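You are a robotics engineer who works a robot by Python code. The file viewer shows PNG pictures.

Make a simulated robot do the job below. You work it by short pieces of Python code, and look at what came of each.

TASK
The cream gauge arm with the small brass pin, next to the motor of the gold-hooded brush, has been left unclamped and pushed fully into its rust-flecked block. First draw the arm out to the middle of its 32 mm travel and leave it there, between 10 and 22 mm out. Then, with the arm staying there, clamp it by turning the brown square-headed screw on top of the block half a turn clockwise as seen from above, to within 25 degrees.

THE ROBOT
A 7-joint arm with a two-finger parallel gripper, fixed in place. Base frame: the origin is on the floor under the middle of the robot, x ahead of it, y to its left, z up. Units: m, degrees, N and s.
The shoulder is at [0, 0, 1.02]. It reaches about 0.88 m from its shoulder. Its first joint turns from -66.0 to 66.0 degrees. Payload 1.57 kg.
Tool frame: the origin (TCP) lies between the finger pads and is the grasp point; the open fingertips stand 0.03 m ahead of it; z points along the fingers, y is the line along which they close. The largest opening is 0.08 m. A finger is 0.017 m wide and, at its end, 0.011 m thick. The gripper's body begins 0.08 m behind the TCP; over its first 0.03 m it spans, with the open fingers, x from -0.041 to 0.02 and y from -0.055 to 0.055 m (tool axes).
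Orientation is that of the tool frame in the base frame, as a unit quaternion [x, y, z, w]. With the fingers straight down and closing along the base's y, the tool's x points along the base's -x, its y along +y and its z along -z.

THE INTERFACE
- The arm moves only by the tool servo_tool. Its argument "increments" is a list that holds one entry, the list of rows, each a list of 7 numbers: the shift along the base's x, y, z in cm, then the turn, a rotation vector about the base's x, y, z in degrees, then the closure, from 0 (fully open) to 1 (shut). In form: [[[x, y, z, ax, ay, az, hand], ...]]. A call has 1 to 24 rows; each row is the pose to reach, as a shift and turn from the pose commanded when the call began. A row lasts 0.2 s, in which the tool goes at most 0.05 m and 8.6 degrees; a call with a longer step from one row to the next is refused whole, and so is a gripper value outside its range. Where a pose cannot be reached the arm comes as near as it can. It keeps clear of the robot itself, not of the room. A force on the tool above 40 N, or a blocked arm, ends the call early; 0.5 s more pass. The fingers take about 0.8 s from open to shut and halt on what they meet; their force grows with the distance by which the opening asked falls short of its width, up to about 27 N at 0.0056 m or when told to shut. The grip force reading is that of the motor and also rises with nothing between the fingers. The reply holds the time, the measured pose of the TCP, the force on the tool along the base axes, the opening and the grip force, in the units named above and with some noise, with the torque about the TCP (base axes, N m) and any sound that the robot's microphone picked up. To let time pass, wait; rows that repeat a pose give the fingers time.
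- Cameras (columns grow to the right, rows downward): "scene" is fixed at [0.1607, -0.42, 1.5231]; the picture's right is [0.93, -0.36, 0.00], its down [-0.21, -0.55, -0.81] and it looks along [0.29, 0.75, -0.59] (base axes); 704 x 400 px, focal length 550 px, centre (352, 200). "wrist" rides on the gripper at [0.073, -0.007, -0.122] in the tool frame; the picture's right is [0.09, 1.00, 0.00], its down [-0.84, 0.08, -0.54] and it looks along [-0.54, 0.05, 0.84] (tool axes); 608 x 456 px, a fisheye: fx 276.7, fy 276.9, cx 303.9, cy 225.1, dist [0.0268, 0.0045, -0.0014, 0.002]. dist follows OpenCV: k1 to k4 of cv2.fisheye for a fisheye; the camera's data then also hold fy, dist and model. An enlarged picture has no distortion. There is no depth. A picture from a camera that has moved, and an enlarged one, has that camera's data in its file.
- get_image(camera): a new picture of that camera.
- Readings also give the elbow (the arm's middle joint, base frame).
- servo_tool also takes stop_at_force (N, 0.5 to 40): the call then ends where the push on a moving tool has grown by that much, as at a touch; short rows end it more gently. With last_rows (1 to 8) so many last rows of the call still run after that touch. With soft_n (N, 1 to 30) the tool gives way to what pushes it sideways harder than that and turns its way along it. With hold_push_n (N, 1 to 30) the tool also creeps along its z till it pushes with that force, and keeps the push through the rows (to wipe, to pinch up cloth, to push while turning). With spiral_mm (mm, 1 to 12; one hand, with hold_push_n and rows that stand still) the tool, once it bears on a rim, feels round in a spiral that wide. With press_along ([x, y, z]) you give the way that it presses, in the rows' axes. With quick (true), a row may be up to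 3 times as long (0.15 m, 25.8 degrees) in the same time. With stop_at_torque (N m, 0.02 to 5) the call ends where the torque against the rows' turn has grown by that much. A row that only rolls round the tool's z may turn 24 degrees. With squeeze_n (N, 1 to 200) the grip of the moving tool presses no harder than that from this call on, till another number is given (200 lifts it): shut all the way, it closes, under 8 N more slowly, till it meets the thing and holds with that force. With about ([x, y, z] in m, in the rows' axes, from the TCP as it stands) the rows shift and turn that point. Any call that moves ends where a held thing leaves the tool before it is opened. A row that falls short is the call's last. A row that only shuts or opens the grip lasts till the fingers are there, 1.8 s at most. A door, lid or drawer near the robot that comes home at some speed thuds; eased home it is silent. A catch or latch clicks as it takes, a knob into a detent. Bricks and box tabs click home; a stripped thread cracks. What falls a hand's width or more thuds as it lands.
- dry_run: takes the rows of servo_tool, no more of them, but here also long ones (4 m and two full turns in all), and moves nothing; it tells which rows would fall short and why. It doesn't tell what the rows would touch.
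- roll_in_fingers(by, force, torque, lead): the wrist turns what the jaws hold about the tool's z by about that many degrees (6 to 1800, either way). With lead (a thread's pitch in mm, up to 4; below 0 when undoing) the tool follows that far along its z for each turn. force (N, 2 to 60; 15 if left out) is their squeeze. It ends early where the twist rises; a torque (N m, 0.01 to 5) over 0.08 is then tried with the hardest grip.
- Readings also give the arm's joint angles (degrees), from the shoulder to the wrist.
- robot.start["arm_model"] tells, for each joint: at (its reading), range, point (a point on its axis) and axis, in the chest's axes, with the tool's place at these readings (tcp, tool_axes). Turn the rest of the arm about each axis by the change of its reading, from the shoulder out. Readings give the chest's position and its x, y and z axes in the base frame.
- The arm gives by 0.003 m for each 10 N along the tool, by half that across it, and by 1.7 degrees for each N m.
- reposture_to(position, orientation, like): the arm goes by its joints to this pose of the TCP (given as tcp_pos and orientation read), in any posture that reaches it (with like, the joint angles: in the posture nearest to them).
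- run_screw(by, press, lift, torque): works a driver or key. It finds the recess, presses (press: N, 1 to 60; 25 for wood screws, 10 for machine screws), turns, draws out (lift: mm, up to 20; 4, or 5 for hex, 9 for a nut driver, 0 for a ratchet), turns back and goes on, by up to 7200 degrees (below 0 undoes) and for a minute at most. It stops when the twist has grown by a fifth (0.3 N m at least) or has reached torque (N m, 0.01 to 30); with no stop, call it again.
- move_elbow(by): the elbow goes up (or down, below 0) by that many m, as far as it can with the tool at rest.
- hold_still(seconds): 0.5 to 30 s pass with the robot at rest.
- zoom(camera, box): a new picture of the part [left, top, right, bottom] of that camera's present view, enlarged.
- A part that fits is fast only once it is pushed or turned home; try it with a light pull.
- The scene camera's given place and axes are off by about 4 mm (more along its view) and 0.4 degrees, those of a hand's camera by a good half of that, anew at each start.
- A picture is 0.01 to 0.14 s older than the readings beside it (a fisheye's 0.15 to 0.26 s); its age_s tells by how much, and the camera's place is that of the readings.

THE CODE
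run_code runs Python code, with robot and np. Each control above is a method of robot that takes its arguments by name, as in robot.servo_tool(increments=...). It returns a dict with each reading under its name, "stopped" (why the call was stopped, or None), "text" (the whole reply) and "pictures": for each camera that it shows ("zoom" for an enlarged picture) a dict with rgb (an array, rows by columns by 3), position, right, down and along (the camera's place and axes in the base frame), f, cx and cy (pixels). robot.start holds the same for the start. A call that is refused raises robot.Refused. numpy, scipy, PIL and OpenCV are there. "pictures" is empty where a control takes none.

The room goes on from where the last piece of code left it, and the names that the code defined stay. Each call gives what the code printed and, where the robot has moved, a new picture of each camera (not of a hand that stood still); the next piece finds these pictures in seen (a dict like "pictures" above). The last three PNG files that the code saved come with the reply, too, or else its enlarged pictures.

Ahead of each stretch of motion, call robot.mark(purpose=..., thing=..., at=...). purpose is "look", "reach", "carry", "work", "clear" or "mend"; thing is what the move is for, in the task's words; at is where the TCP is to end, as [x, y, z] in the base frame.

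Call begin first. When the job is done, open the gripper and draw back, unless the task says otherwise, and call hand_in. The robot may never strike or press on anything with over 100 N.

Request:
begin()

```text
The code runs in /workdir/runs/start0.
t: 0.0
tcp_pos: [0.3767, 0.092, 1.1895]
orientation: [0.0, 1.0, 0.0, -0.001]
contact_force: [-0.5, -0.1, 1.3]
wrist_torque: [0.01, 0.02, 0.0]
grip_width: 0.0798
grip_force: 0.0
joint angles: [-13.7, 10.3, 1.4, 77.3, 0.0, 91.0, 13.7]
elbow: [0.0949, 0.0237, 1.3789]
chest position: [-0.0003, 0.0001, 1.0208]
chest axes: [[1.0, -0.0002, 0.0], [0.0002, 1.0, 0.0], [0.0, 0.0, 1.0]]
at 0 s; pictures: scene, wrist
```

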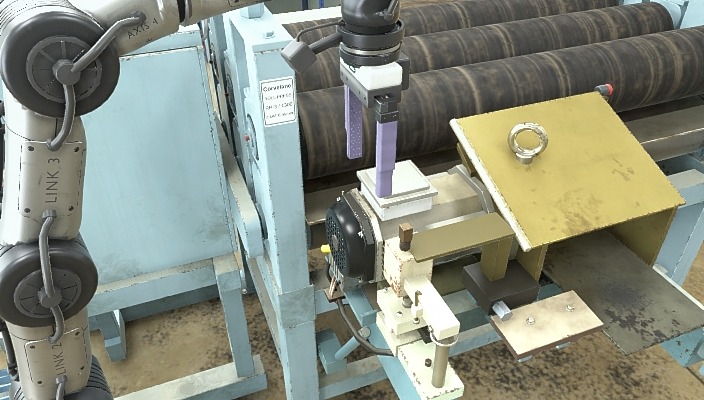

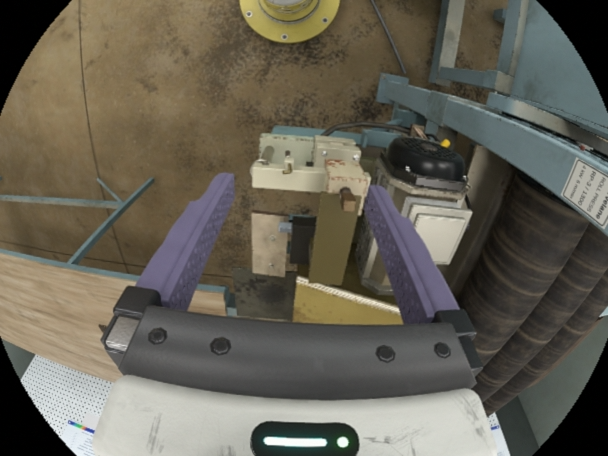

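```python
from PIL import Image
print(robot.start.keys())
print(robot.start['arm_model'])
for k,p in robot.start['pictures'].items():
    print(k,{a:(b if a!='rgb' else b.shape) for a,b in p.items()})
z1=robot.zoom(camera='scene',box=[350,200,510,400]);
z2=robot.zoom(camera='wrist',box=[235,115,385,235]);
for n,z in (('a',z1),('b',z2)):
    p=z['pictures']['zoom']; print({a:(b if a!='rgb' else b.shape) for a,b in p.items()})
    Image.fromarray(p['rgb']).save(n+'.png')
```

```text
dict_keys(['stopped', 'text', 't', 'tcp_pos', 'orientation', 'contact_force', 'wrist_torque', 'grip_width', 'grip_force', 'joint angles', 'elbow', 'chest position', 'chest axes', 'pictures', 'arm_model'])
{'at': [-13.68, 10.26, 1.36, 77.35, -0.01, 91.03, 13.7], 'range': [[-64.0, 64.0], [-84.0, 118.0], [-26.0, 95.0], [2.0, 147.0], [-164.0, 164.0], [-115.0, 115.0], [-172.0, 172.0]], 'point': [[0.0, 0.0, -0.118], [0.0, 0.0, 0.0], [0.032, 0.0078, 0.1818], [0.0954, 0.0232, 0.3571], [0.1852, 0.0451, 0.3874], [0.377, 0.0918, 0.391], [0.377, 0.0918, 0.325]], 'axis': [[0.0, 0.0, -1.0], [-0.2365, 0.9716, 0.0], [-0.2365, 0.9716, 0.0], [-0.2365, 0.9716, 0.0], [0.9715, 0.2365, 0.0181], [-0.2365, 0.9716, -0.0001], [0.0, -0.0001, -1.0]], 'slides': [False, False, False, False, False, False, False], 'tcp': [0.377, 0.0918, 0.17], 'tool_axes': [[-1.0, 0.0003, 0.0], [0.0003, 1.0, -0.0001], [0.0, -0.0001, -1.0]]}
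scene {'position': array([ 0.1607, -0.42  ,  1.5231]), 'right': array([ 0.9319, -0.3626,  0.    ]), 'down': array([-0.213 , -0.5475, -0.8092]), 'along': array([ 0.2934,  0.7542, -0.5875]), 'f': 549.5, 'cx': 352.0, 'cy': 200.0, 'age_s': 0.117, 'rgb': (400, 704, 3)}
wrist {'position': array([0.3046, 0.0843, 1.3108]), 'right': array([-9.320e-02,  9.957e-01, -6.000e-04]), 'down': array([0.8364, 0.0787, 0.5425]), 'along': array([ 0.5401,  0.0501, -0.8401]), 'f': 276.7, 'cx': 303.9, 'cy': 225.1, 'fy': 276.9, 'dist': array([ 0.0268,  0.0045, -0.0014,  0.002 ]), 'model': 'fisheye', 'age_s': 0.231, 'rgb': (456, 608, 3)}
{'position': array([ 0.1607, -0.42  ,  1.5231]), 'right': array([ 0.9319, -0.3626,  0.    ]), 'down': array([-0.213 , -0.5475, -0.8092]), 'along': array([ 0.2934,  0.7542, -0.5875]), 'f': 1099.0, 'cx': 196.0, 'cy': 0.0, 'age_s': 0.117, 'rgb': (400, 704, 3)}
{'position': array([0.3046, 0.0843, 1.3108]), 'right': array([-9.320e-02,  9.957e-01, -6.000e-04]), 'down': array([0.8364, 0.0787, 0.5425]), 'along': array([ 0.5401,  0.0501, -0.8401]), 'f': 1040.6, 'cx': 277.8, 'cy': 508.5, 'age_s': 0.231, 'rgb': (608, 608, 3)}
at 0 s; pictures: a.png, b.png
```

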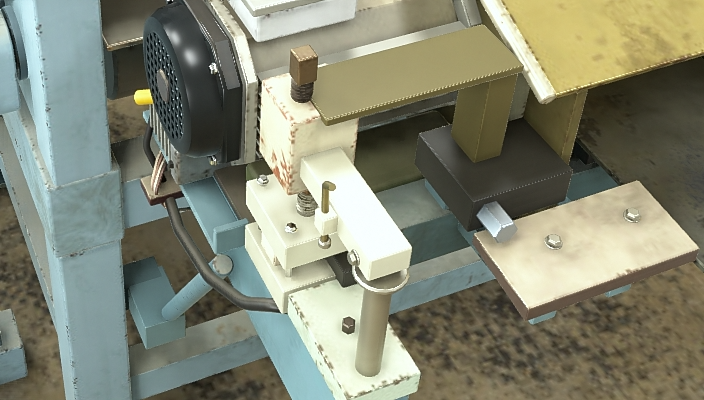

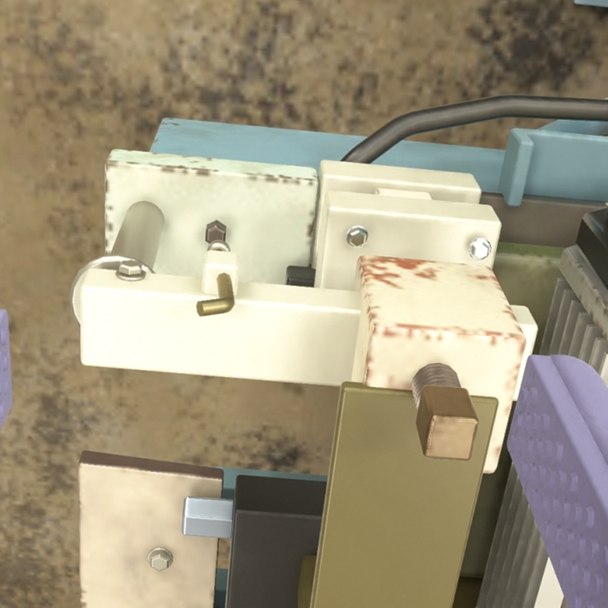

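```python
import cv2
def Z(cam,box,name,up=1):
    p=robot.zoom(camera=cam,box=box)['pictures']['zoom']
    print(name,p['f'],p['cx'],p['cy'],p['rgb'].shape)
    im=Image.fromarray(p['rgb'])
    if up!=1: im=im.resize((int(im.width*up),int(im.height*up)),Image.LANCZOS)
    im.save(name+'.png'); p=dict(p); p['up']=up
    return p
def ray(p,u,v):
    up=p.get('up',1); u=(u+.5)/up-.5; v=(v+.5)/up-.5
    if p.get('model')=='fisheye':
        K=np.array([[p['f'],0,p['cx']],[0,p['fy'],p['cy']],[0,0,1]])
        x,y=cv2.fisheye.undistortPoints(np.array([[[u,v]]],float),K,np.array(p['dist']))[0,0]
    else:
        x=(u-p['cx'])/p['f'];y=(v-p['cy'])/p['f']
    d=x*np.array(p['right'])+y*np.array(p['down'])+np.array(p['along'])
    return np.array(p['position']),d/np.linalg.norm(d)
def tri(*obs):
    A=np.zeros((3,3));b=np.zeros(3);R=[ray(*o) for o in obs]
    for o,d in R:
        M=np.eye(3)-np.outer(d,d);A+=M;b+=M@o
    X=np.linalg.solve(A,b)
    return X.round(4),[round(float(np.linalg.norm(np.cross(X-o,d)))*1000,1) for o,d in R]
def onz(p,u,v,z):
    o,d=ray(p,u,v);return (o+d*(z-o[2])/d[2]).round(4)
def proj(p,X):
    D=np.array(X)-np.array(p['position']);c=np.array([D@p['right'],D@p['down'],D@p['along']])
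    if p.get('model')=='fisheye':
        K=np.array([[p['f'],0,p['cx']],[0,p['fy'],p['cy']],[0,0,1]])
        uv=cv2.fisheye.distortPoints(np.array([[c[:2]/c[2]]]),K,np.array(p['dist']))[0,0]
    else: uv=np.array([p['cx']+p['f']*c[0]/c[2],p['cy']+p['f']*c[1]/c[2]])
    return (uv+.5)*p.get('up',1)-.5
s1=Z('scene',[370,215,487,282],'s1',1.5)
s2=Z('scene',[370,275,487,348],'s2',1.5)
w1=Z('wrist',[245,125,375,220],'w1',2)
```

```text
s1 3280.6 -104.7 -89.6 (400, 704, 3)
s2 3010.9 -67.2 -411.0 (400, 704, 3)
w1 1219.9 274.2 549.9 (608, 608, 3)
at 0 s; pictures: s1.png, s2.png, w1.png
```

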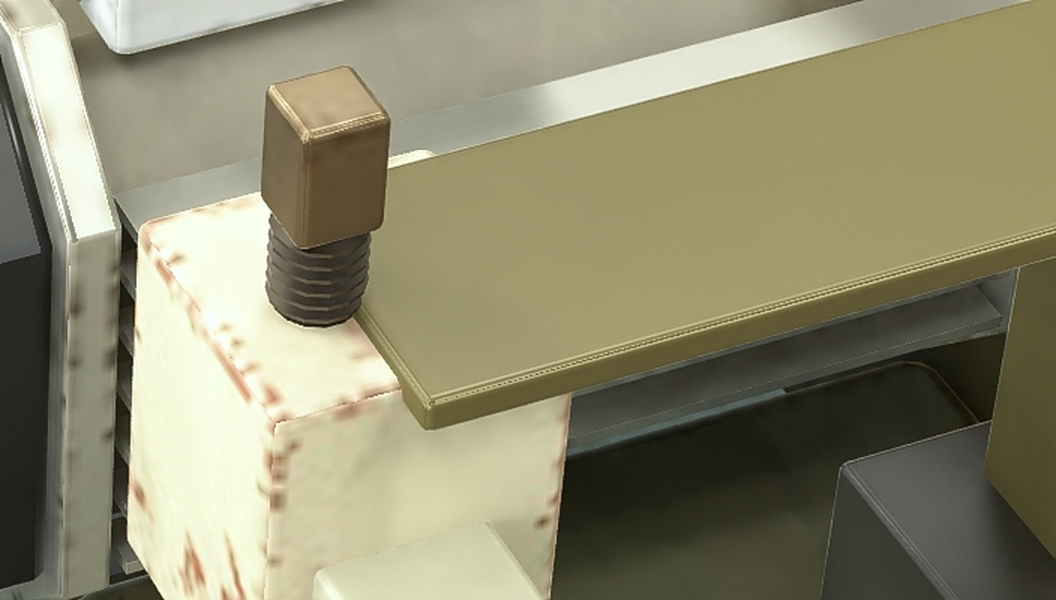

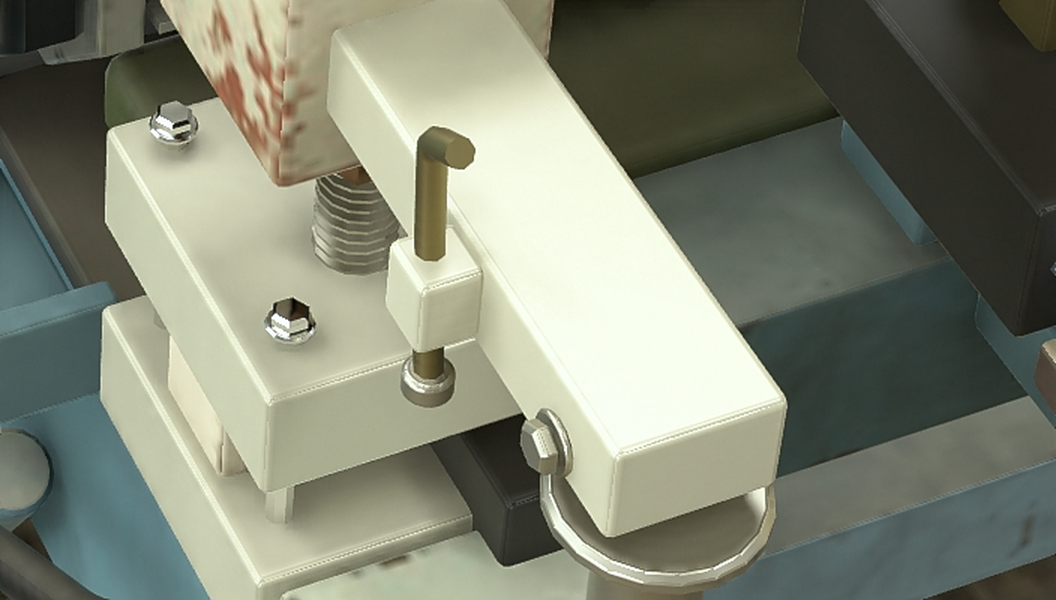

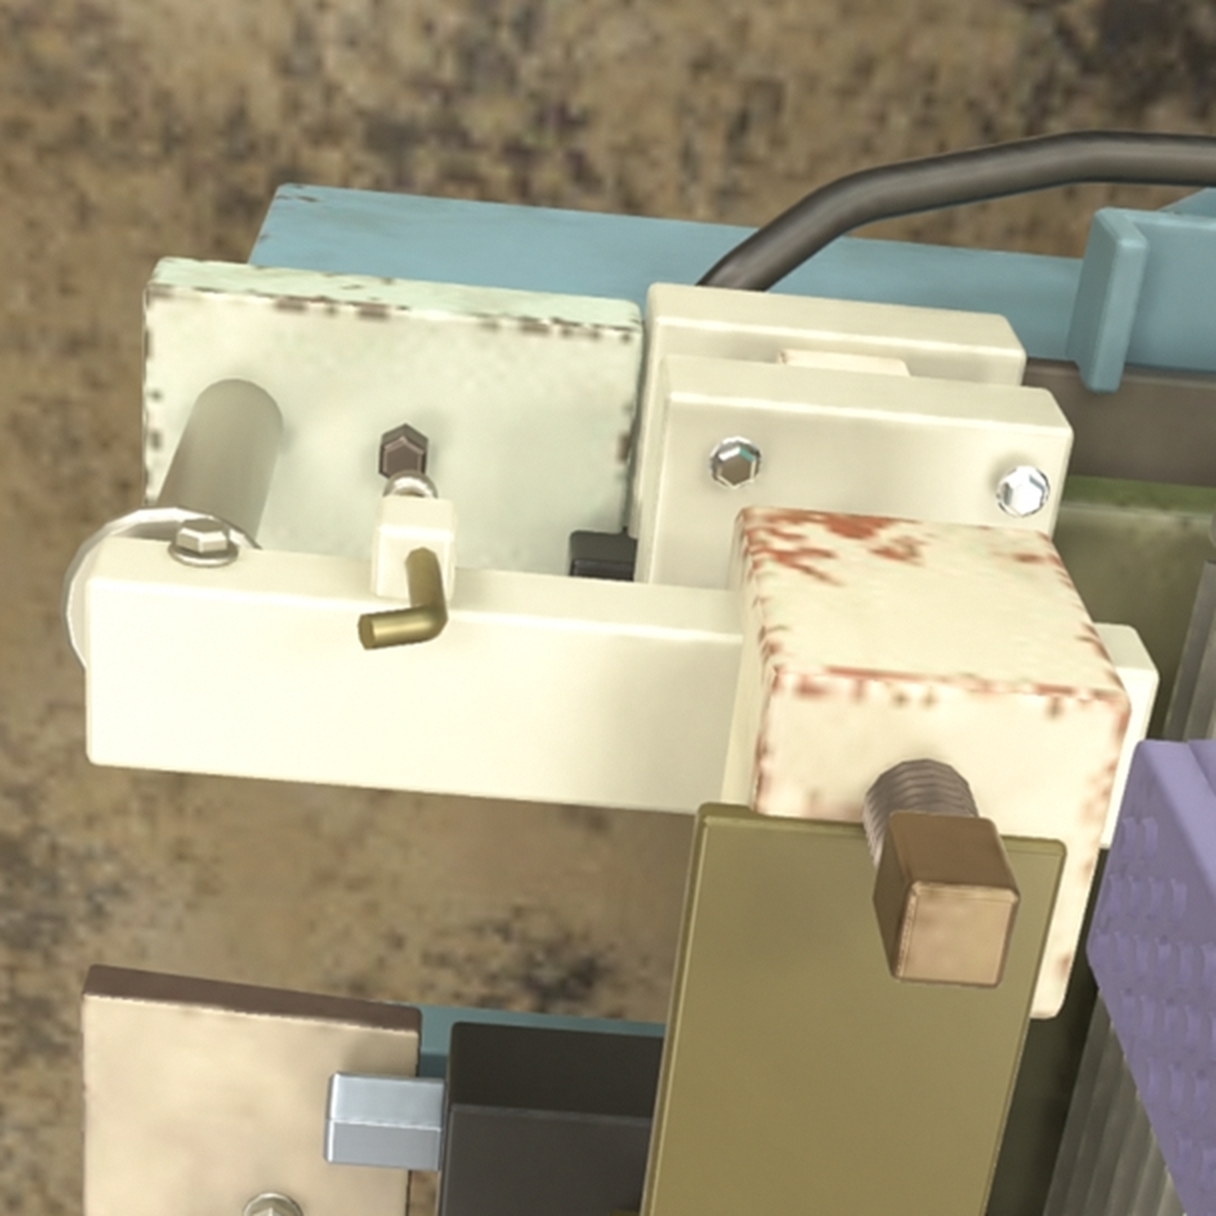

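```python
P={
'head -x-y':((s1,304,135),(w1,912,884)),
'head -x+y':((s1,268,85),(w1,1018,889)),
'head +x+y':((s1,350,66),(w1,1000,986)),
'head +x-y':((s1,389,116),(w1,896,979)),
'head bottom -x-y':((s1,301,249),(w1,888,815)),
'block top -x-y':((s1,277,425),(w1,774,672)),
'block top -x+y':((s1,141,226),(w1,1128,694)),
'plate -x-y top':((s1,429,401),(w1,706,815)),
'arm end top -x':((s2,617,453),(w1,90,580)),
'arm end top +x':((s2,785,400),(w1,88,764)),
'arm end bot -x':((s2,610,537),(w1,108,537)),
'arm root top -x':((s2,335,33),(w1,742,637)),
'block bot -x-y':((s2,279,186),(w1,742,509)),
'pin tip':((s2,461,152),(w1,366,632)),
'bolt':((s2,535,446),(w1,203,533)),
'bolt1':((s2,290,312),(w1,736,467)),
'bolt2':((s2,174,113),(w1,1024,496)),
'pinblock top -x-y':((s2,421,291),(w1,378,527)),
}
for k,o in P.items(): print(k,*tri(*o))
```

```text
head -x-y [0.4647 0.1513 0.9996] [1.5, 1.5]
head -x+y [0.4651 0.167  0.9984] [1.9, 1.9]
head +x+y [0.4815 0.1679 0.9973] [1.5, 1.5]
head +x-y [0.4811 0.1521 0.9984] [1.5, 1.5]
head bottom -x-y [0.4657 0.151  0.9747] [1.3, 1.3]
block top -x-y [0.4535 0.1332 0.9532] [1.7, 1.7]
block top -x+y [0.4525 0.1892 0.9534] [2.3, 2.3]
plate -x-y top [0.4778 0.1253 0.957 ] [2.1, 2.1]
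arm end top -x [0.4627 0.0206 0.9173] [1.8, 1.8]
arm end top +x [0.4961 0.0202 0.9177] [1.3, 1.3]
arm end bot -x [0.4633 0.0203 0.8954] [2.0, 2.0]
arm root top -x [0.4628 0.1318 0.9164] [1.7, 1.7]
block bot -x-y [0.4537 0.1331 0.8773] [1.8, 1.8]
pin tip [0.4552 0.0688 0.9472] [1.6, 1.6]
bolt [0.4577 0.0379 0.9028] [1.5, 1.5]
bolt1 [0.4591 0.1353 0.8371] [1.9, 1.9]
bolt2 [0.459  0.1927 0.8395] [2.1, 2.1]
pinblock top -x-y [0.4496 0.0685 0.9146] [1.6, 1.6]
at 0 s; pictures: none, as the robot has not moved
```

```python
s3=Z('scene',[270,10,450,205],'s3',2)
s4=Z('scene',[330,130,440,225],'s4',2)
w2=Z('wrist',[200,130,480,300],'w2',2)
from scipy.spatial.transform import Rotation as Rot
t=np.array(robot.start['tcp_pos']);R0=Rot.from_quat(robot.start['orientation'])
for sy in(-1,1):
  for yy in (0.04,0.051):
    for xx in(-.0085,.0085):
        X=t+R0.apply([xx,sy*yy,0.03]);print(xx,sy*yy,X.round(4),proj(s4,X).round(),proj(w2,X).round())
```

```text
s3 1127.2 335.6 389.7 (400, 704, 3)
s4 2313.7 213.1 294.7 (400, 704, 3)
w2 520.3 212.1 327.8 (608, 608, 3)
-0.0085 -0.04 [0.3851 0.052  1.1595] [703. 503.] [181. 550.]
0.0085 -0.04 [0.3681 0.052  1.1595] [589. 528.] [177. 451.]
-0.0085 -0.051 [0.3851 0.041  1.1595] [737. 546.] [113. 544.]
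0.0085 -0.051 [0.3681 0.041  1.1595] [621. 572.] [105. 445.]
-0.0085 0.04 [0.3851 0.132  1.1595] [487. 219.] [666. 590.]
0.0085 0.04 [0.3681 0.132  1.1595] [381. 240.] [689. 496.]
-0.0085 0.051 [0.3851 0.143  1.1595] [460. 184.] [731. 596.]
0.0085 0.051 [0.3681 0.143  1.1595] [355. 205.] [758. 502.]
at 0 s; pictures: s3.png, s4.png, w2.png
```

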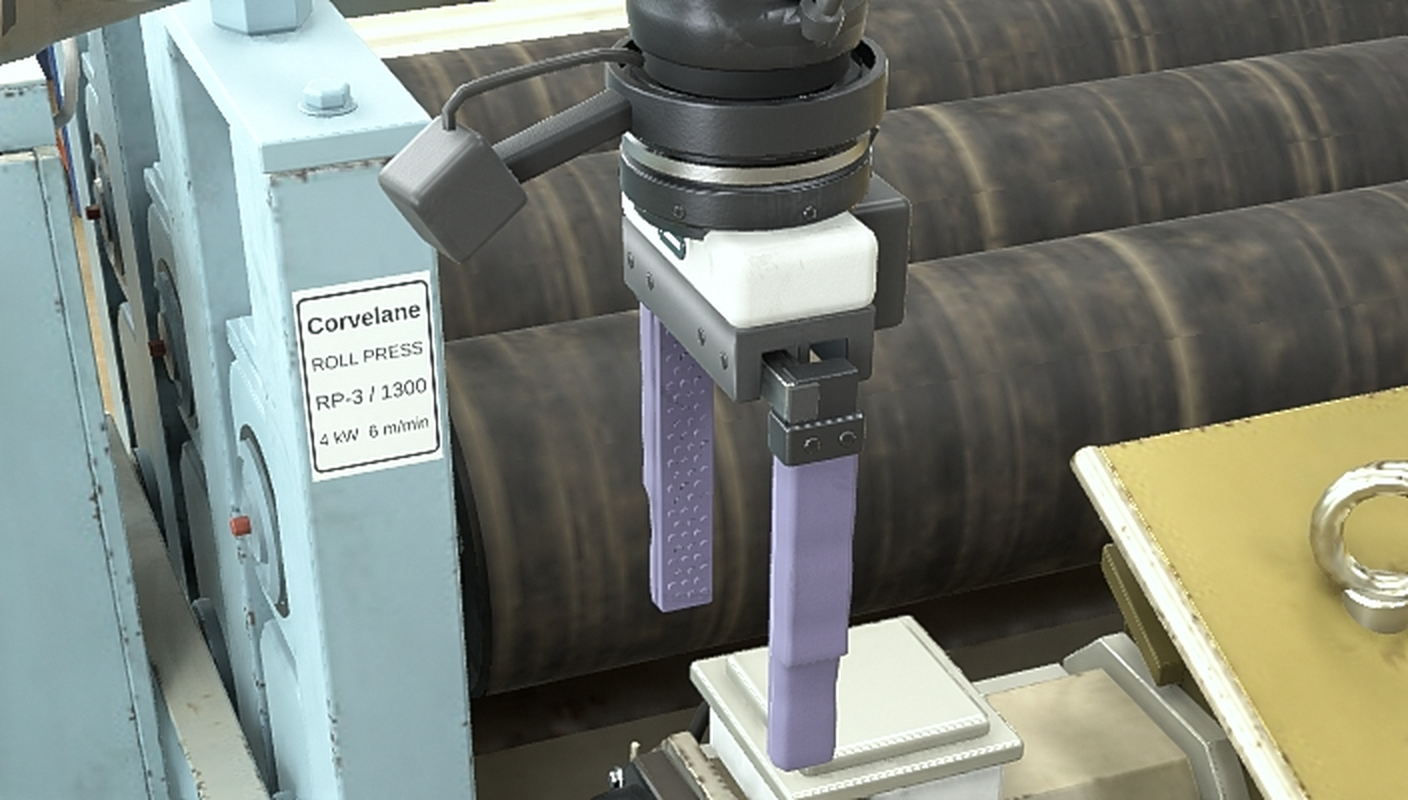

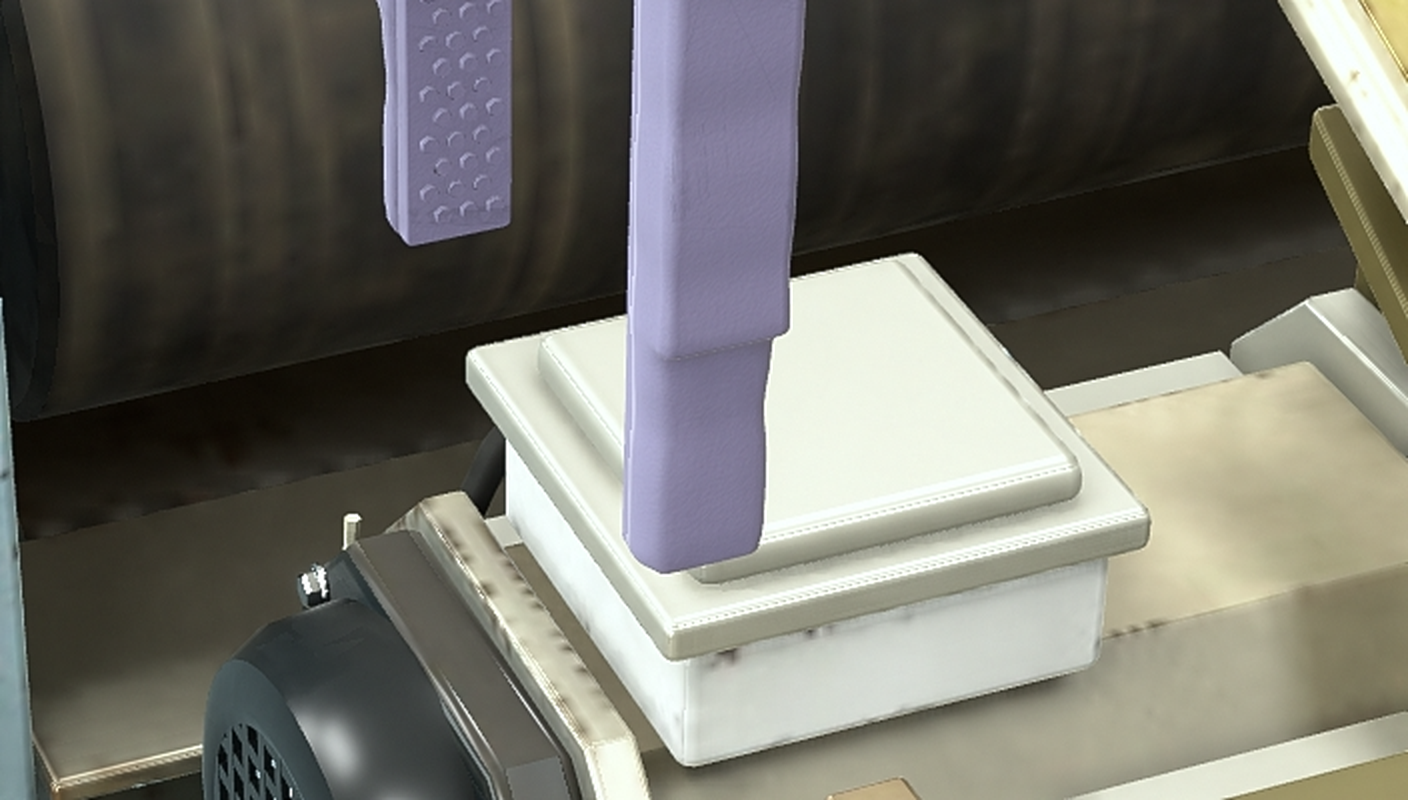

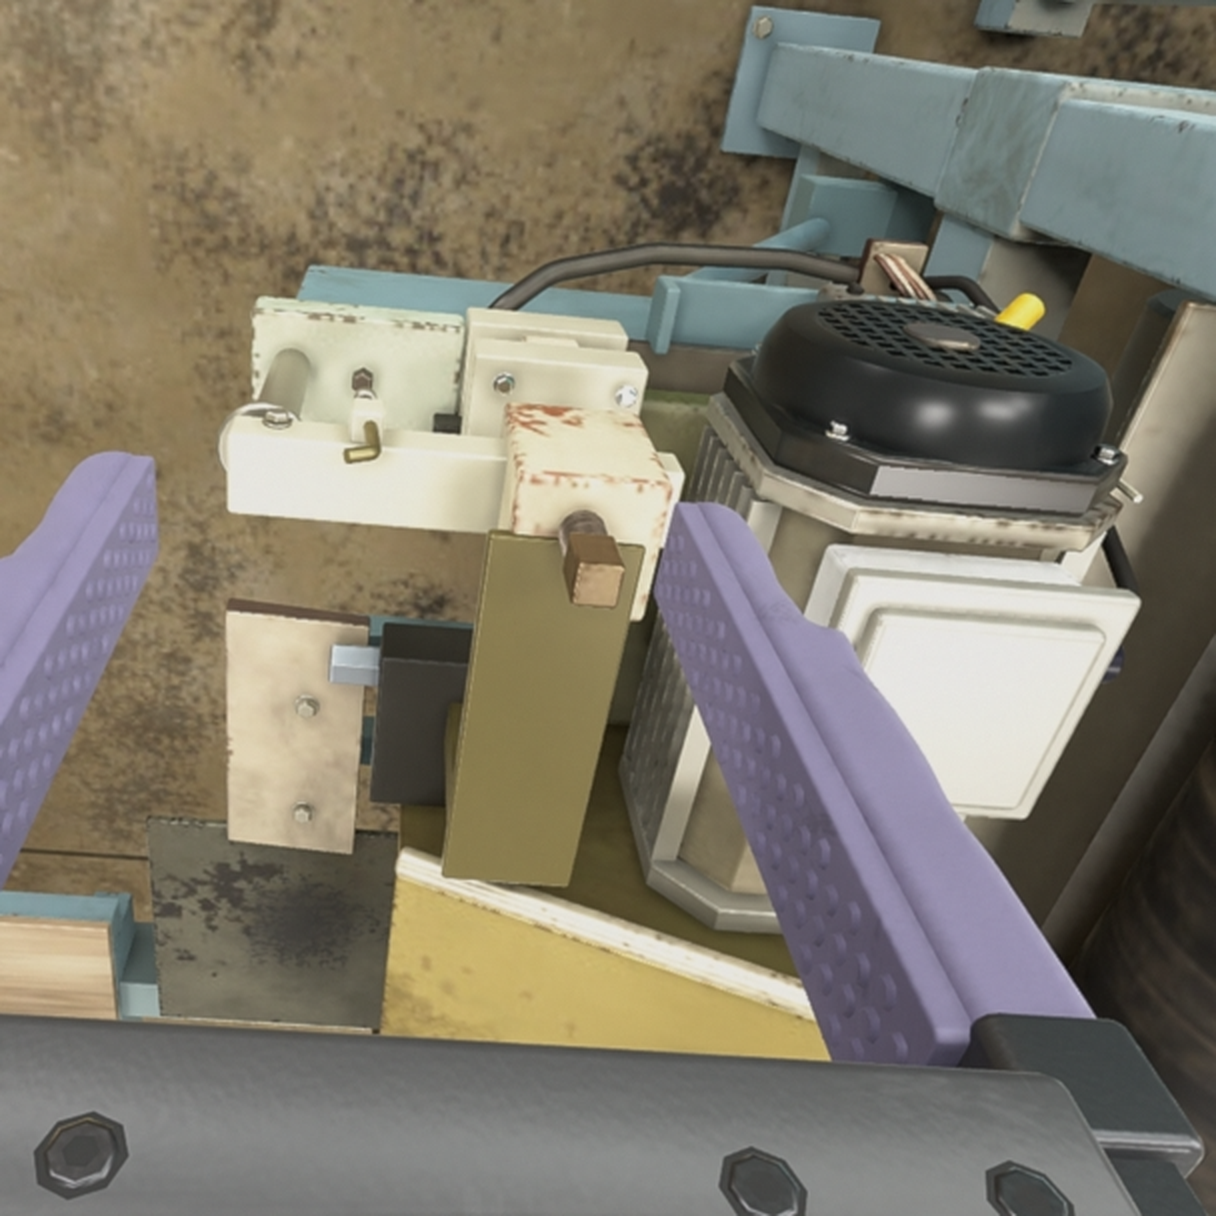

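```python
S0=robot.start['pictures']['scene'];W0=robot.start['pictures']['wrist']
print('label',tri((S0,280,102),(W0,590,187)))
print('box corner',tri((s4,672,632),(w2,848,570)))
print('hood low corner',tri((S0,528,249),(w2,402,860)))
def rows_line(p0,p1,rv,h0,h1,n,ease=True):
    out=[]
    for i in range(1,n+1):
        s=i/n
        if ease: s=0.5*s+0.5*(3*s*s-2*s**3)
        out.append(list((np.array(p1)-np.array(p0))*100*s)+list(np.array(rv,float)*s)+[h0+(h1-h0)*s])
    return [[[float(v) for v in r] for r in out]]
cmd=np.array([0.377,0.092,1.19])
r=rows_line(cmd,[0.477,0.105,0.93],[0,0,90],0,0.25,14)
print(robot.dry_run(increments=r)['text'])
d=(np.array([0.472,0.16,1.007])-cmd)*100
print(robot.dry_run(increments=[[[*map(float,d),0,0,a,0.5] for a in (90,45,0,-45,-90,-110)]])['text'])
```

```text
label (array([0.3485, 0.3955, 1.1234]), [2.6, 2.6])
box corner (array([0.4741, 0.257 , 0.9706]), [2.8, 2.8])
hood low corner (array([0.6721, 0.1072, 0.9315]), [1.8, 1.8])
every row is in reach
every row is in reach
at 0 s; pictures: scene, wrist
```

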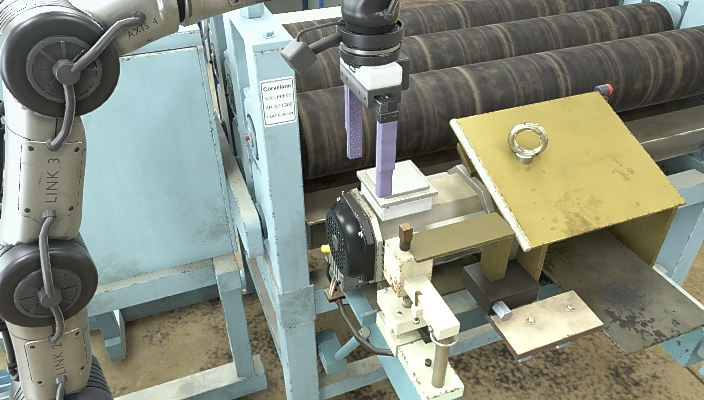

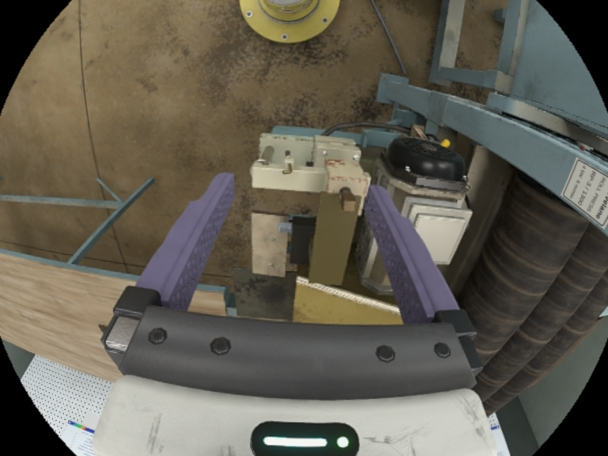

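```python
tgt=np.array([0.476,0.106,1.01])
robot.mark(purpose='reach',thing='cream gauge arm',at=[0.476,0.106,0.925])
r=robot.servo_tool(increments=rows_line(cmd,tgt,[0,0,90],0,0.25,14));cmd=tgt
print(r['text'])
rA=r
```

```text
t: 3.3
tcp_pos: [0.4746, 0.1058, 1.0095]
orientation: [0.707, -0.707, 0.0, 0.0]
contact_force: [0.6, -0.6, -0.2]
wrist_torque: [-0.01, 0.0, -0.04]
grip_width: 0.0599
grip_force: 0.0
joint angles: [-12.5, 24.6, 11.5, 77.4, 0.1, 66.6, -77.5]
elbow: [0.205, 0.0465, 1.3216]
joints allow a turn about the tool's z of: [250.0, -90.0]
chest position: [-0.0003, 0.0001, 1.0208]
chest axes: [[1.0, 0.0, 0.0], [0.0, 1.0, 0.0], [0.0, 0.0, 1.0]]
at 3 s; pictures: scene, wrist
```

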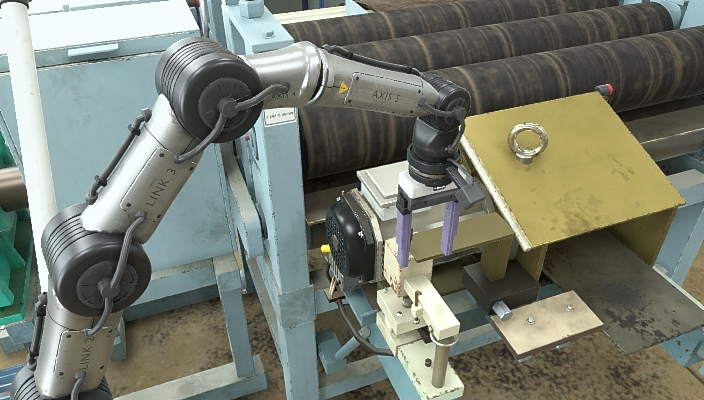

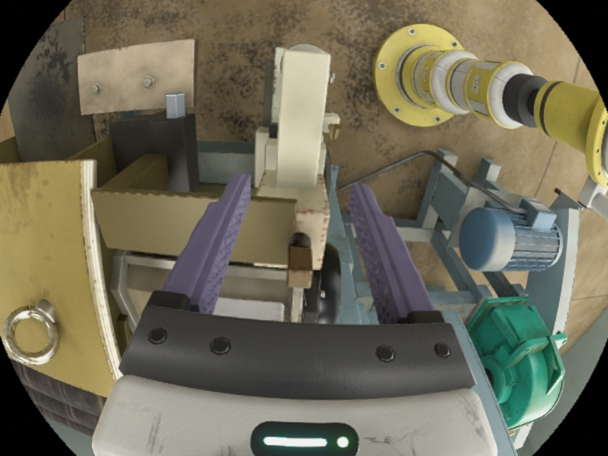

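```python
w3=Z('wrist',[240,35,370,165],'w3',2)
w4=Z('wrist',[235,160,370,295],'w4',2)
s5=Z('scene',[370,215,487,282],'s5',2)
print({k:w3[k] for k in('position','right','down','along')})
```

```text
w3 1010.7 298.8 830.5 (608, 608, 3)
w4 1199.1 310.4 292.7 (608, 608, 3)
s5 3280.6 -104.7 -89.6 (400, 704, 3)
{'position': array([0.482 , 0.0322, 1.1313]), 'right': array([-0.9958, -0.0922,  0.0011]), 'down': array([-0.0769,  0.8369,  0.5419]), 'along': array([-0.0509,  0.5396, -0.8404])}
at 3 s; pictures: w3.png, w4.png, s5.png
```

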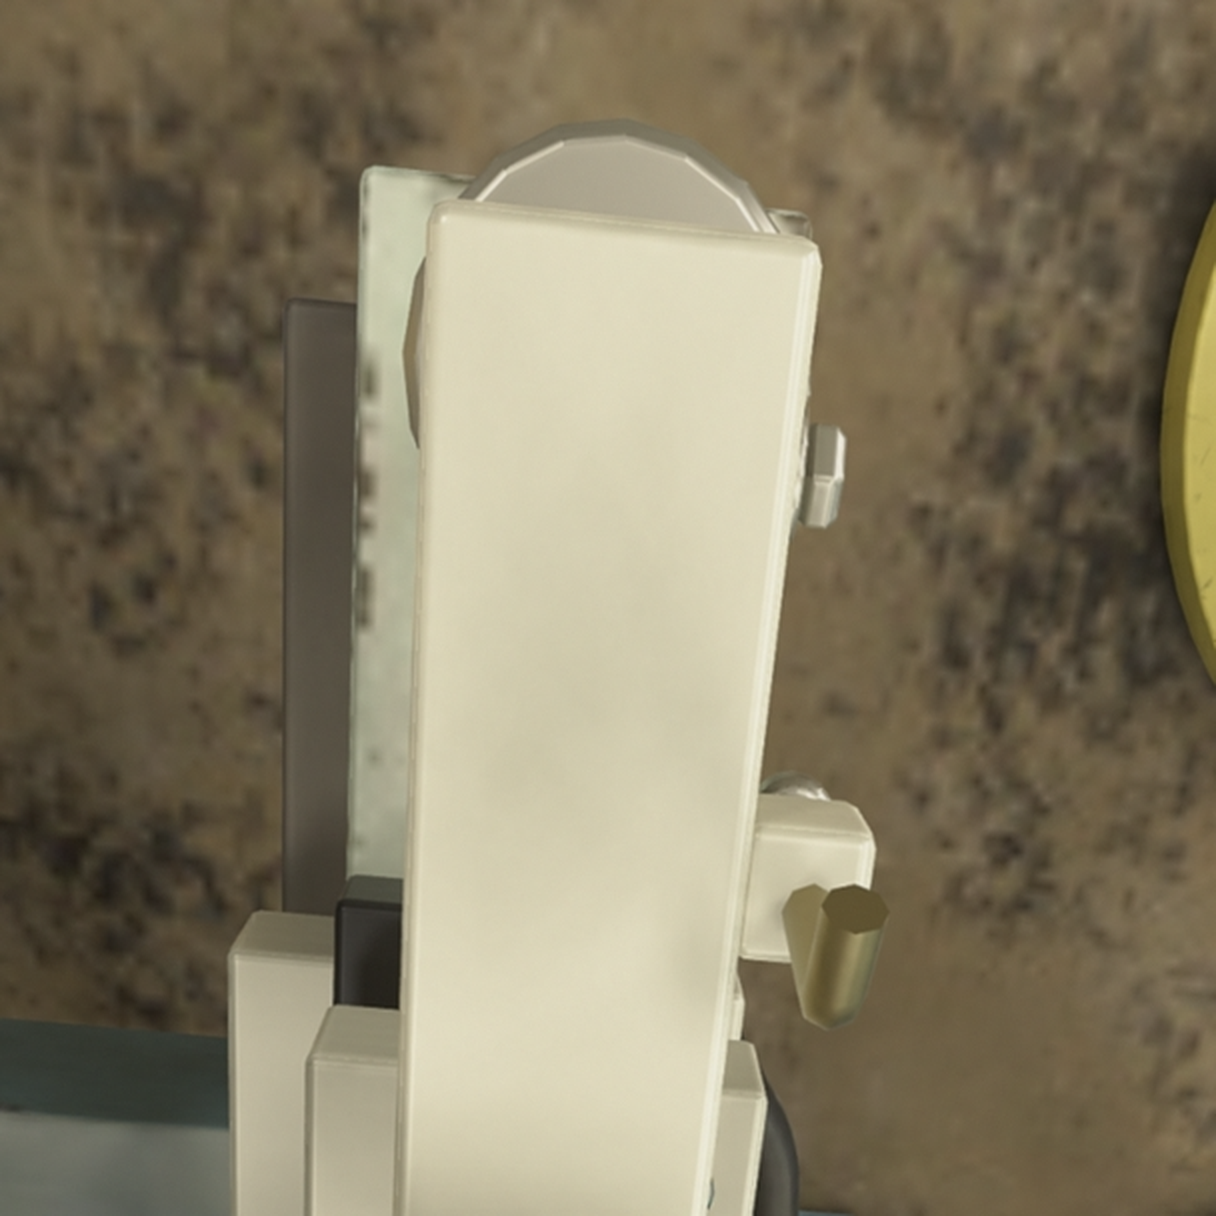

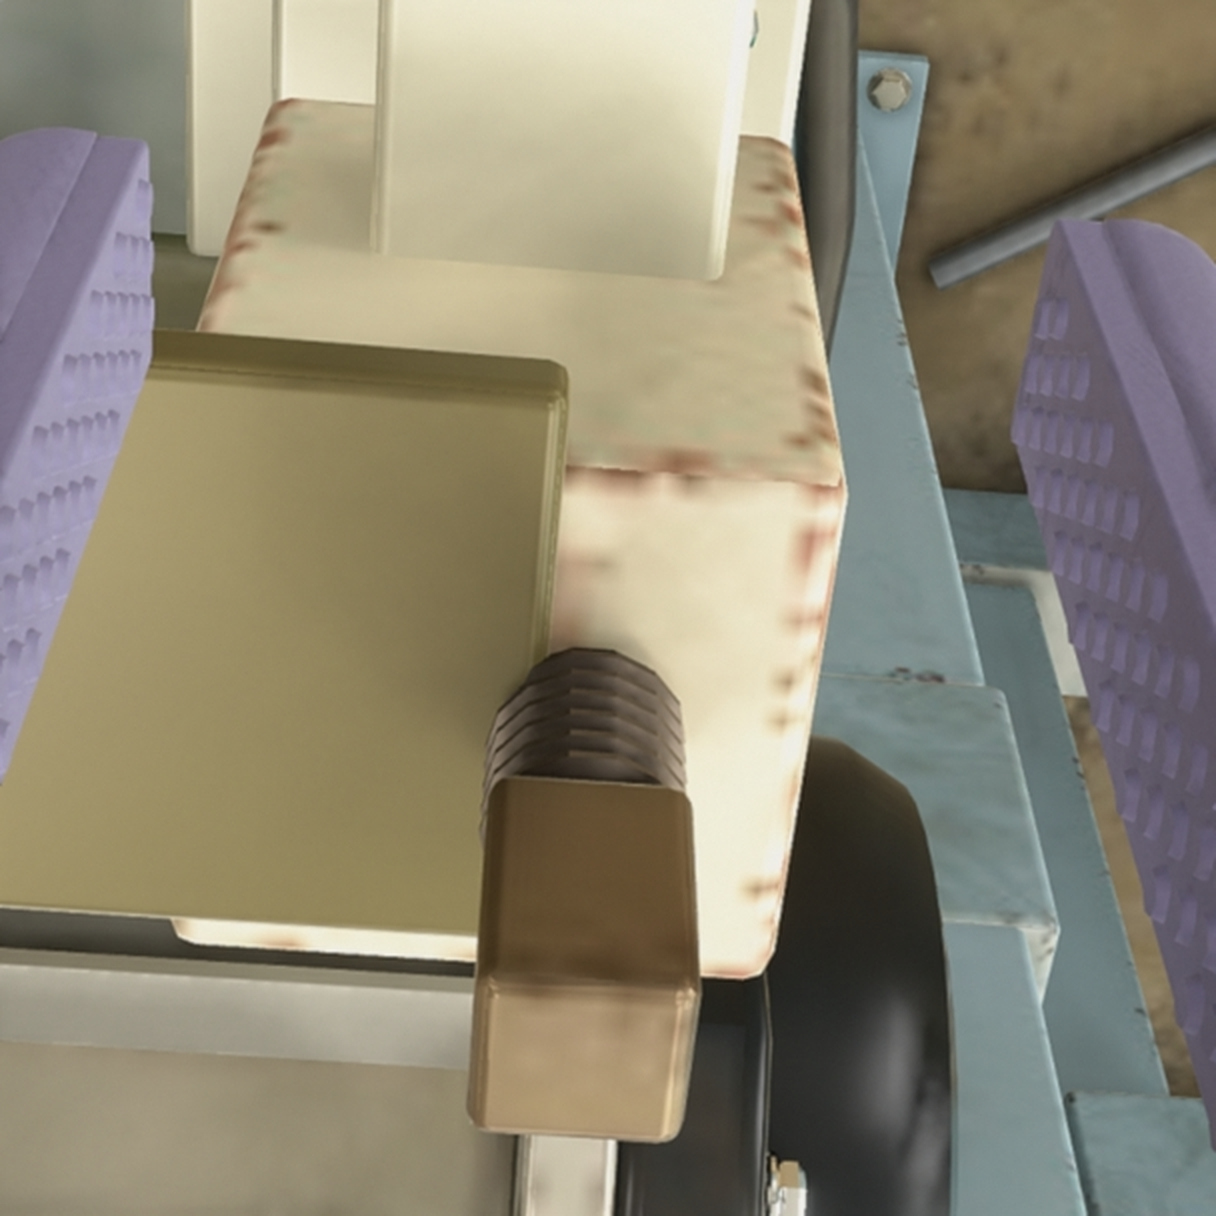

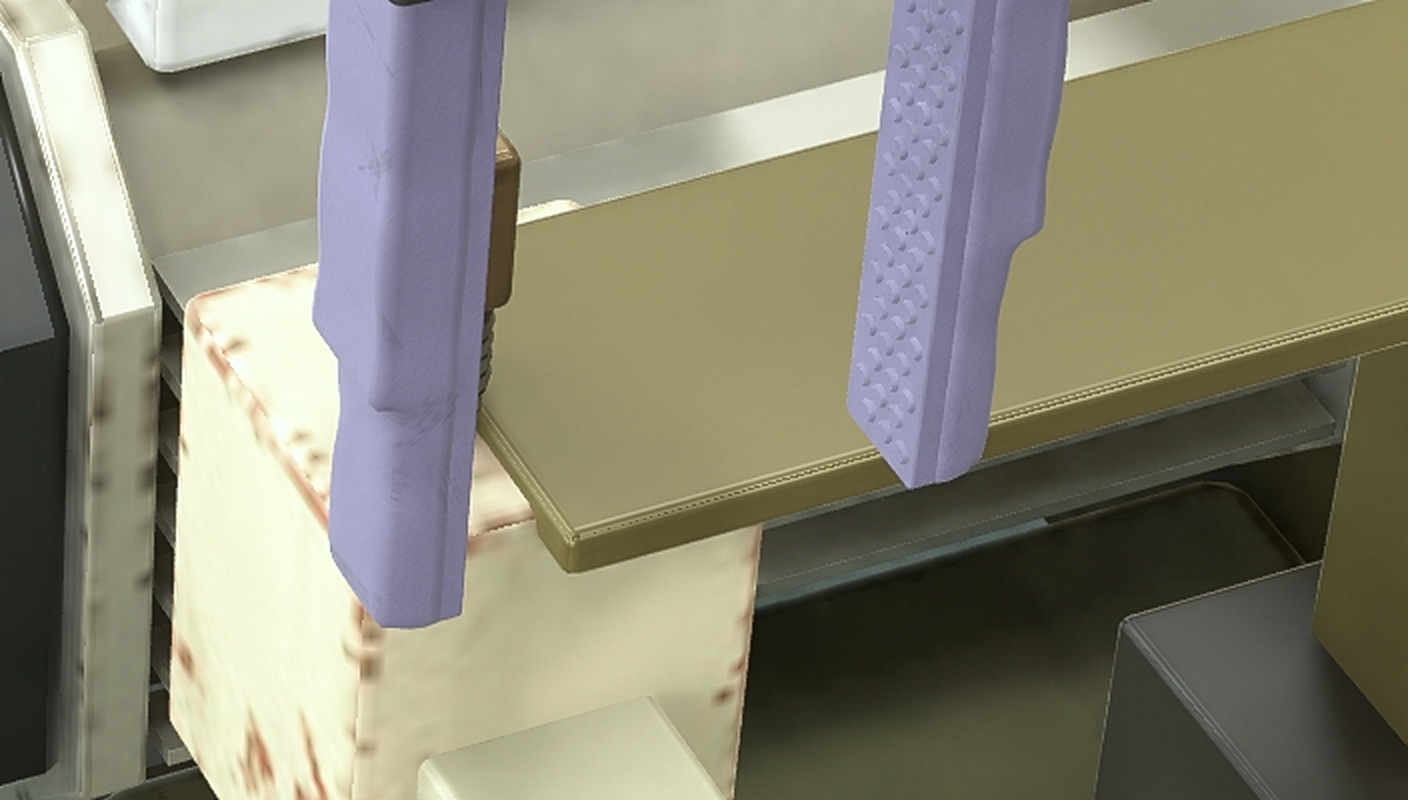

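```python
from scipy.optimize import least_squares
r0=robot.start
OBS={k:list(v) for k,v in P.items()}
add={'head -x-y':(w4,696,988),'head -x+y':(w4,681,1143),'head +x+y':(w4,469,1131),'head +x-y':(w4,479,978),'head bottom -x-y':(w4,690,787),
'block top -x-y':(w4,842,484),'block top -x+y':(w4,773,980),'plate -x-y top':(w4,563,400),'arm end top -x':(w3,817,247),'arm end top +x':(w3,432,208),
'arm root top -x':(w4,718,279),'block bot -x-y':(w4,790,139),'pin tip':(w3,855,908),'pinblock top -x-y':(w3,872,841)}
for k,v in add.items(): OBS[k].append(v)
OBS['arm root top +x']=[(w4,376,254),(s1,490,521)]
OBS['pinblock top +y']=[(w3,742,958),(s2,450,225)]
FO=[(r0,1,-1,w2,154,457),(r0,-1,-1,w2,158,552),(r0,1,1,w2,676,503),(r0,-1,1,w2,655,592),(r0,1,1,s4,408,247),(r0,-1,1,s4,511,226),
(rA,1,-1,w4,148,140),(rA,-1,-1,w4,153,355),(rA,1,1,w4,1055,221),(rA,-1,1,w4,1014,430),(rA,1,-1,s5,908,489),(rA,-1,-1,s5,847,410),(rA,1,1,s5,461,614)]
def corr(p,x):
    sc=p['position'][1]<-0.4
    c=x[0:6] if sc else x[6:12]
    M=np.array([p['right'],p['down'],p['along']]).T
    q=dict(p);q['position']=np.array(p['position'])+M@c[:3]
    M2=M@Rot.from_rotvec(c[3:]).as_matrix()
    q['right'],q['down'],q['along']=M2.T
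    return q
def BA():
    keys=list(OBS)
    X0=np.concatenate([tri(*OBS[k])[0] for k in keys])
    def e(p,u,v,X,x):
        q=corr(p,x);d=np.linalg.norm(X-q['position'])
        return (proj(q,X)-[u,v])/(p['f']*p.get('up',1))*d/0.0004
    def res(x):
        out=[x[0:3]/[.004,.004,.006],x[3:6]/np.radians(.4),x[6:9]/.0025,x[9:12]/np.radians(.25),x[12:15]/[.001,.001,.0007]]
        for i,k in enumerate(keys):
            for p,u,v in OBS[k]: out.append(e(p,u,v,x[15+3*i:18+3*i],x))
        for r,a,b,p,u,v in FO:
            X=np.array(r['tcp_pos'])+Rot.from_quat(r['orientation']).apply([a*(.0085+x[12]),b*(r['grip_width']/2+x[13]),.03+x[14]])
            out.append(e(p,u,v,X,x))
        return np.concatenate(out)
    s=least_squares(res,np.r_[np.zeros(15),X0],x_scale=1e-3,loss='soft_l1')
    print('rms',np.sqrt(np.mean(s.fun**2)),(s.x[:15]*1000).round(1))
    out={k:s.x[15+3*i:18+3*i] for i,k in enumerate(keys)}
    for k in keys: print(k,out[k].round(4))
    return s.x[:15],out
cal,PT=BA()
print('head',np.mean([PT['head '+k] for k in('-x-y','-x+y','+x+y','+x-y')],0))
```

```text
rms 0.7435144472240695 [-1.  -3.2 -7.6 -3.6 -5.   1.9  3.1  1.2 -0.9  4.5 -3.6  0.  -0.2  1.2
  0.2]
head -x-y [0.4625 0.1533 0.9989]
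head -x+y [0.4623 0.1686 0.9987]
head +x+y [0.4787 0.1694 0.9979]
head +x-y [0.4787 0.1538 0.9981]
head bottom -x-y [0.4628 0.1525 0.9745]
block top -x-y [0.4508 0.1349 0.9525]
block top -x+y [0.4497 0.1912 0.9532]
plate -x-y top [0.4755 0.1271 0.956 ]
arm end top -x [0.4608 0.0217 0.9153]
arm end top +x [0.4946 0.0217 0.9153]
arm end bot -x [0.4611 0.0214 0.8933]
arm root top -x [0.4604 0.1338 0.9149]
block bot -x-y [0.4509 0.1347 0.8755]
pin tip [0.453  0.0704 0.9459]
bolt [0.4555 0.0392 0.9007]
bolt1 [0.4564 0.137  0.8347]
bolt2 [0.456  0.1946 0.8374]
pinblock top -x-y [0.4475 0.0703 0.9124]
arm root top +x [0.4944 0.1341 0.9153]
pinblock top +y [0.4595 0.0831 0.9123]
head [0.47054814 0.16128492 0.99838385]
at 3 s; pictures: none, as the robot has not moved
```

```python
def go(d,rv=(0,0,0),h0=0,h1=None,n=5,**kw):
    global cmd
    r=robot.servo_tool(increments=rows_line([0,0,0],d,rv,h0,h0 if h1 is None else h1,n),**kw);cmd=cmd+np.array(d)
    print(r['text']);return r
robot.mark(purpose='reach',thing='cream gauge arm',at=[0.4775,0.104,0.924])
rB=go([0.003,-0.0018,-0.0855],h0=0.25,n=7)
w5=Z('wrist',[200,20,420,240],'w5',2)
s6=Z('scene',[370,275,487,348],'s6',1.5)
```

```text
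t: 5.2
tcp_pos: [0.4785, 0.1031, 0.9256]
orientation: [-0.707, 0.708, 0.0, 0.0]
contact_force: [0.2, -0.7, 0.0]
wrist_torque: [-0.01, -0.01, -0.01]
grip_width: 0.0599
grip_force: 0.0
joint angles: [-12.2, 27.9, 17.4, 80.7, 0.1, 54.0, -77.8]
elbow: [0.2316, 0.049, 1.2918]
joints allow a turn about the tool's z of: [250.0, -90.0]
chest position: [-0.0003, 0.0001, 1.0208]
chest axes: [[1.0, 0.0, 0.0], [0.0, 1.0, 0.0], [0.0, 0.0, 1.0]]
w5 594.5 284.8 572.0 (608, 608, 3)
s6 3010.9 -67.2 -411.0 (400, 704, 3)
at 5 s; pictures: scene, wrist, w5.png, s6.png
```

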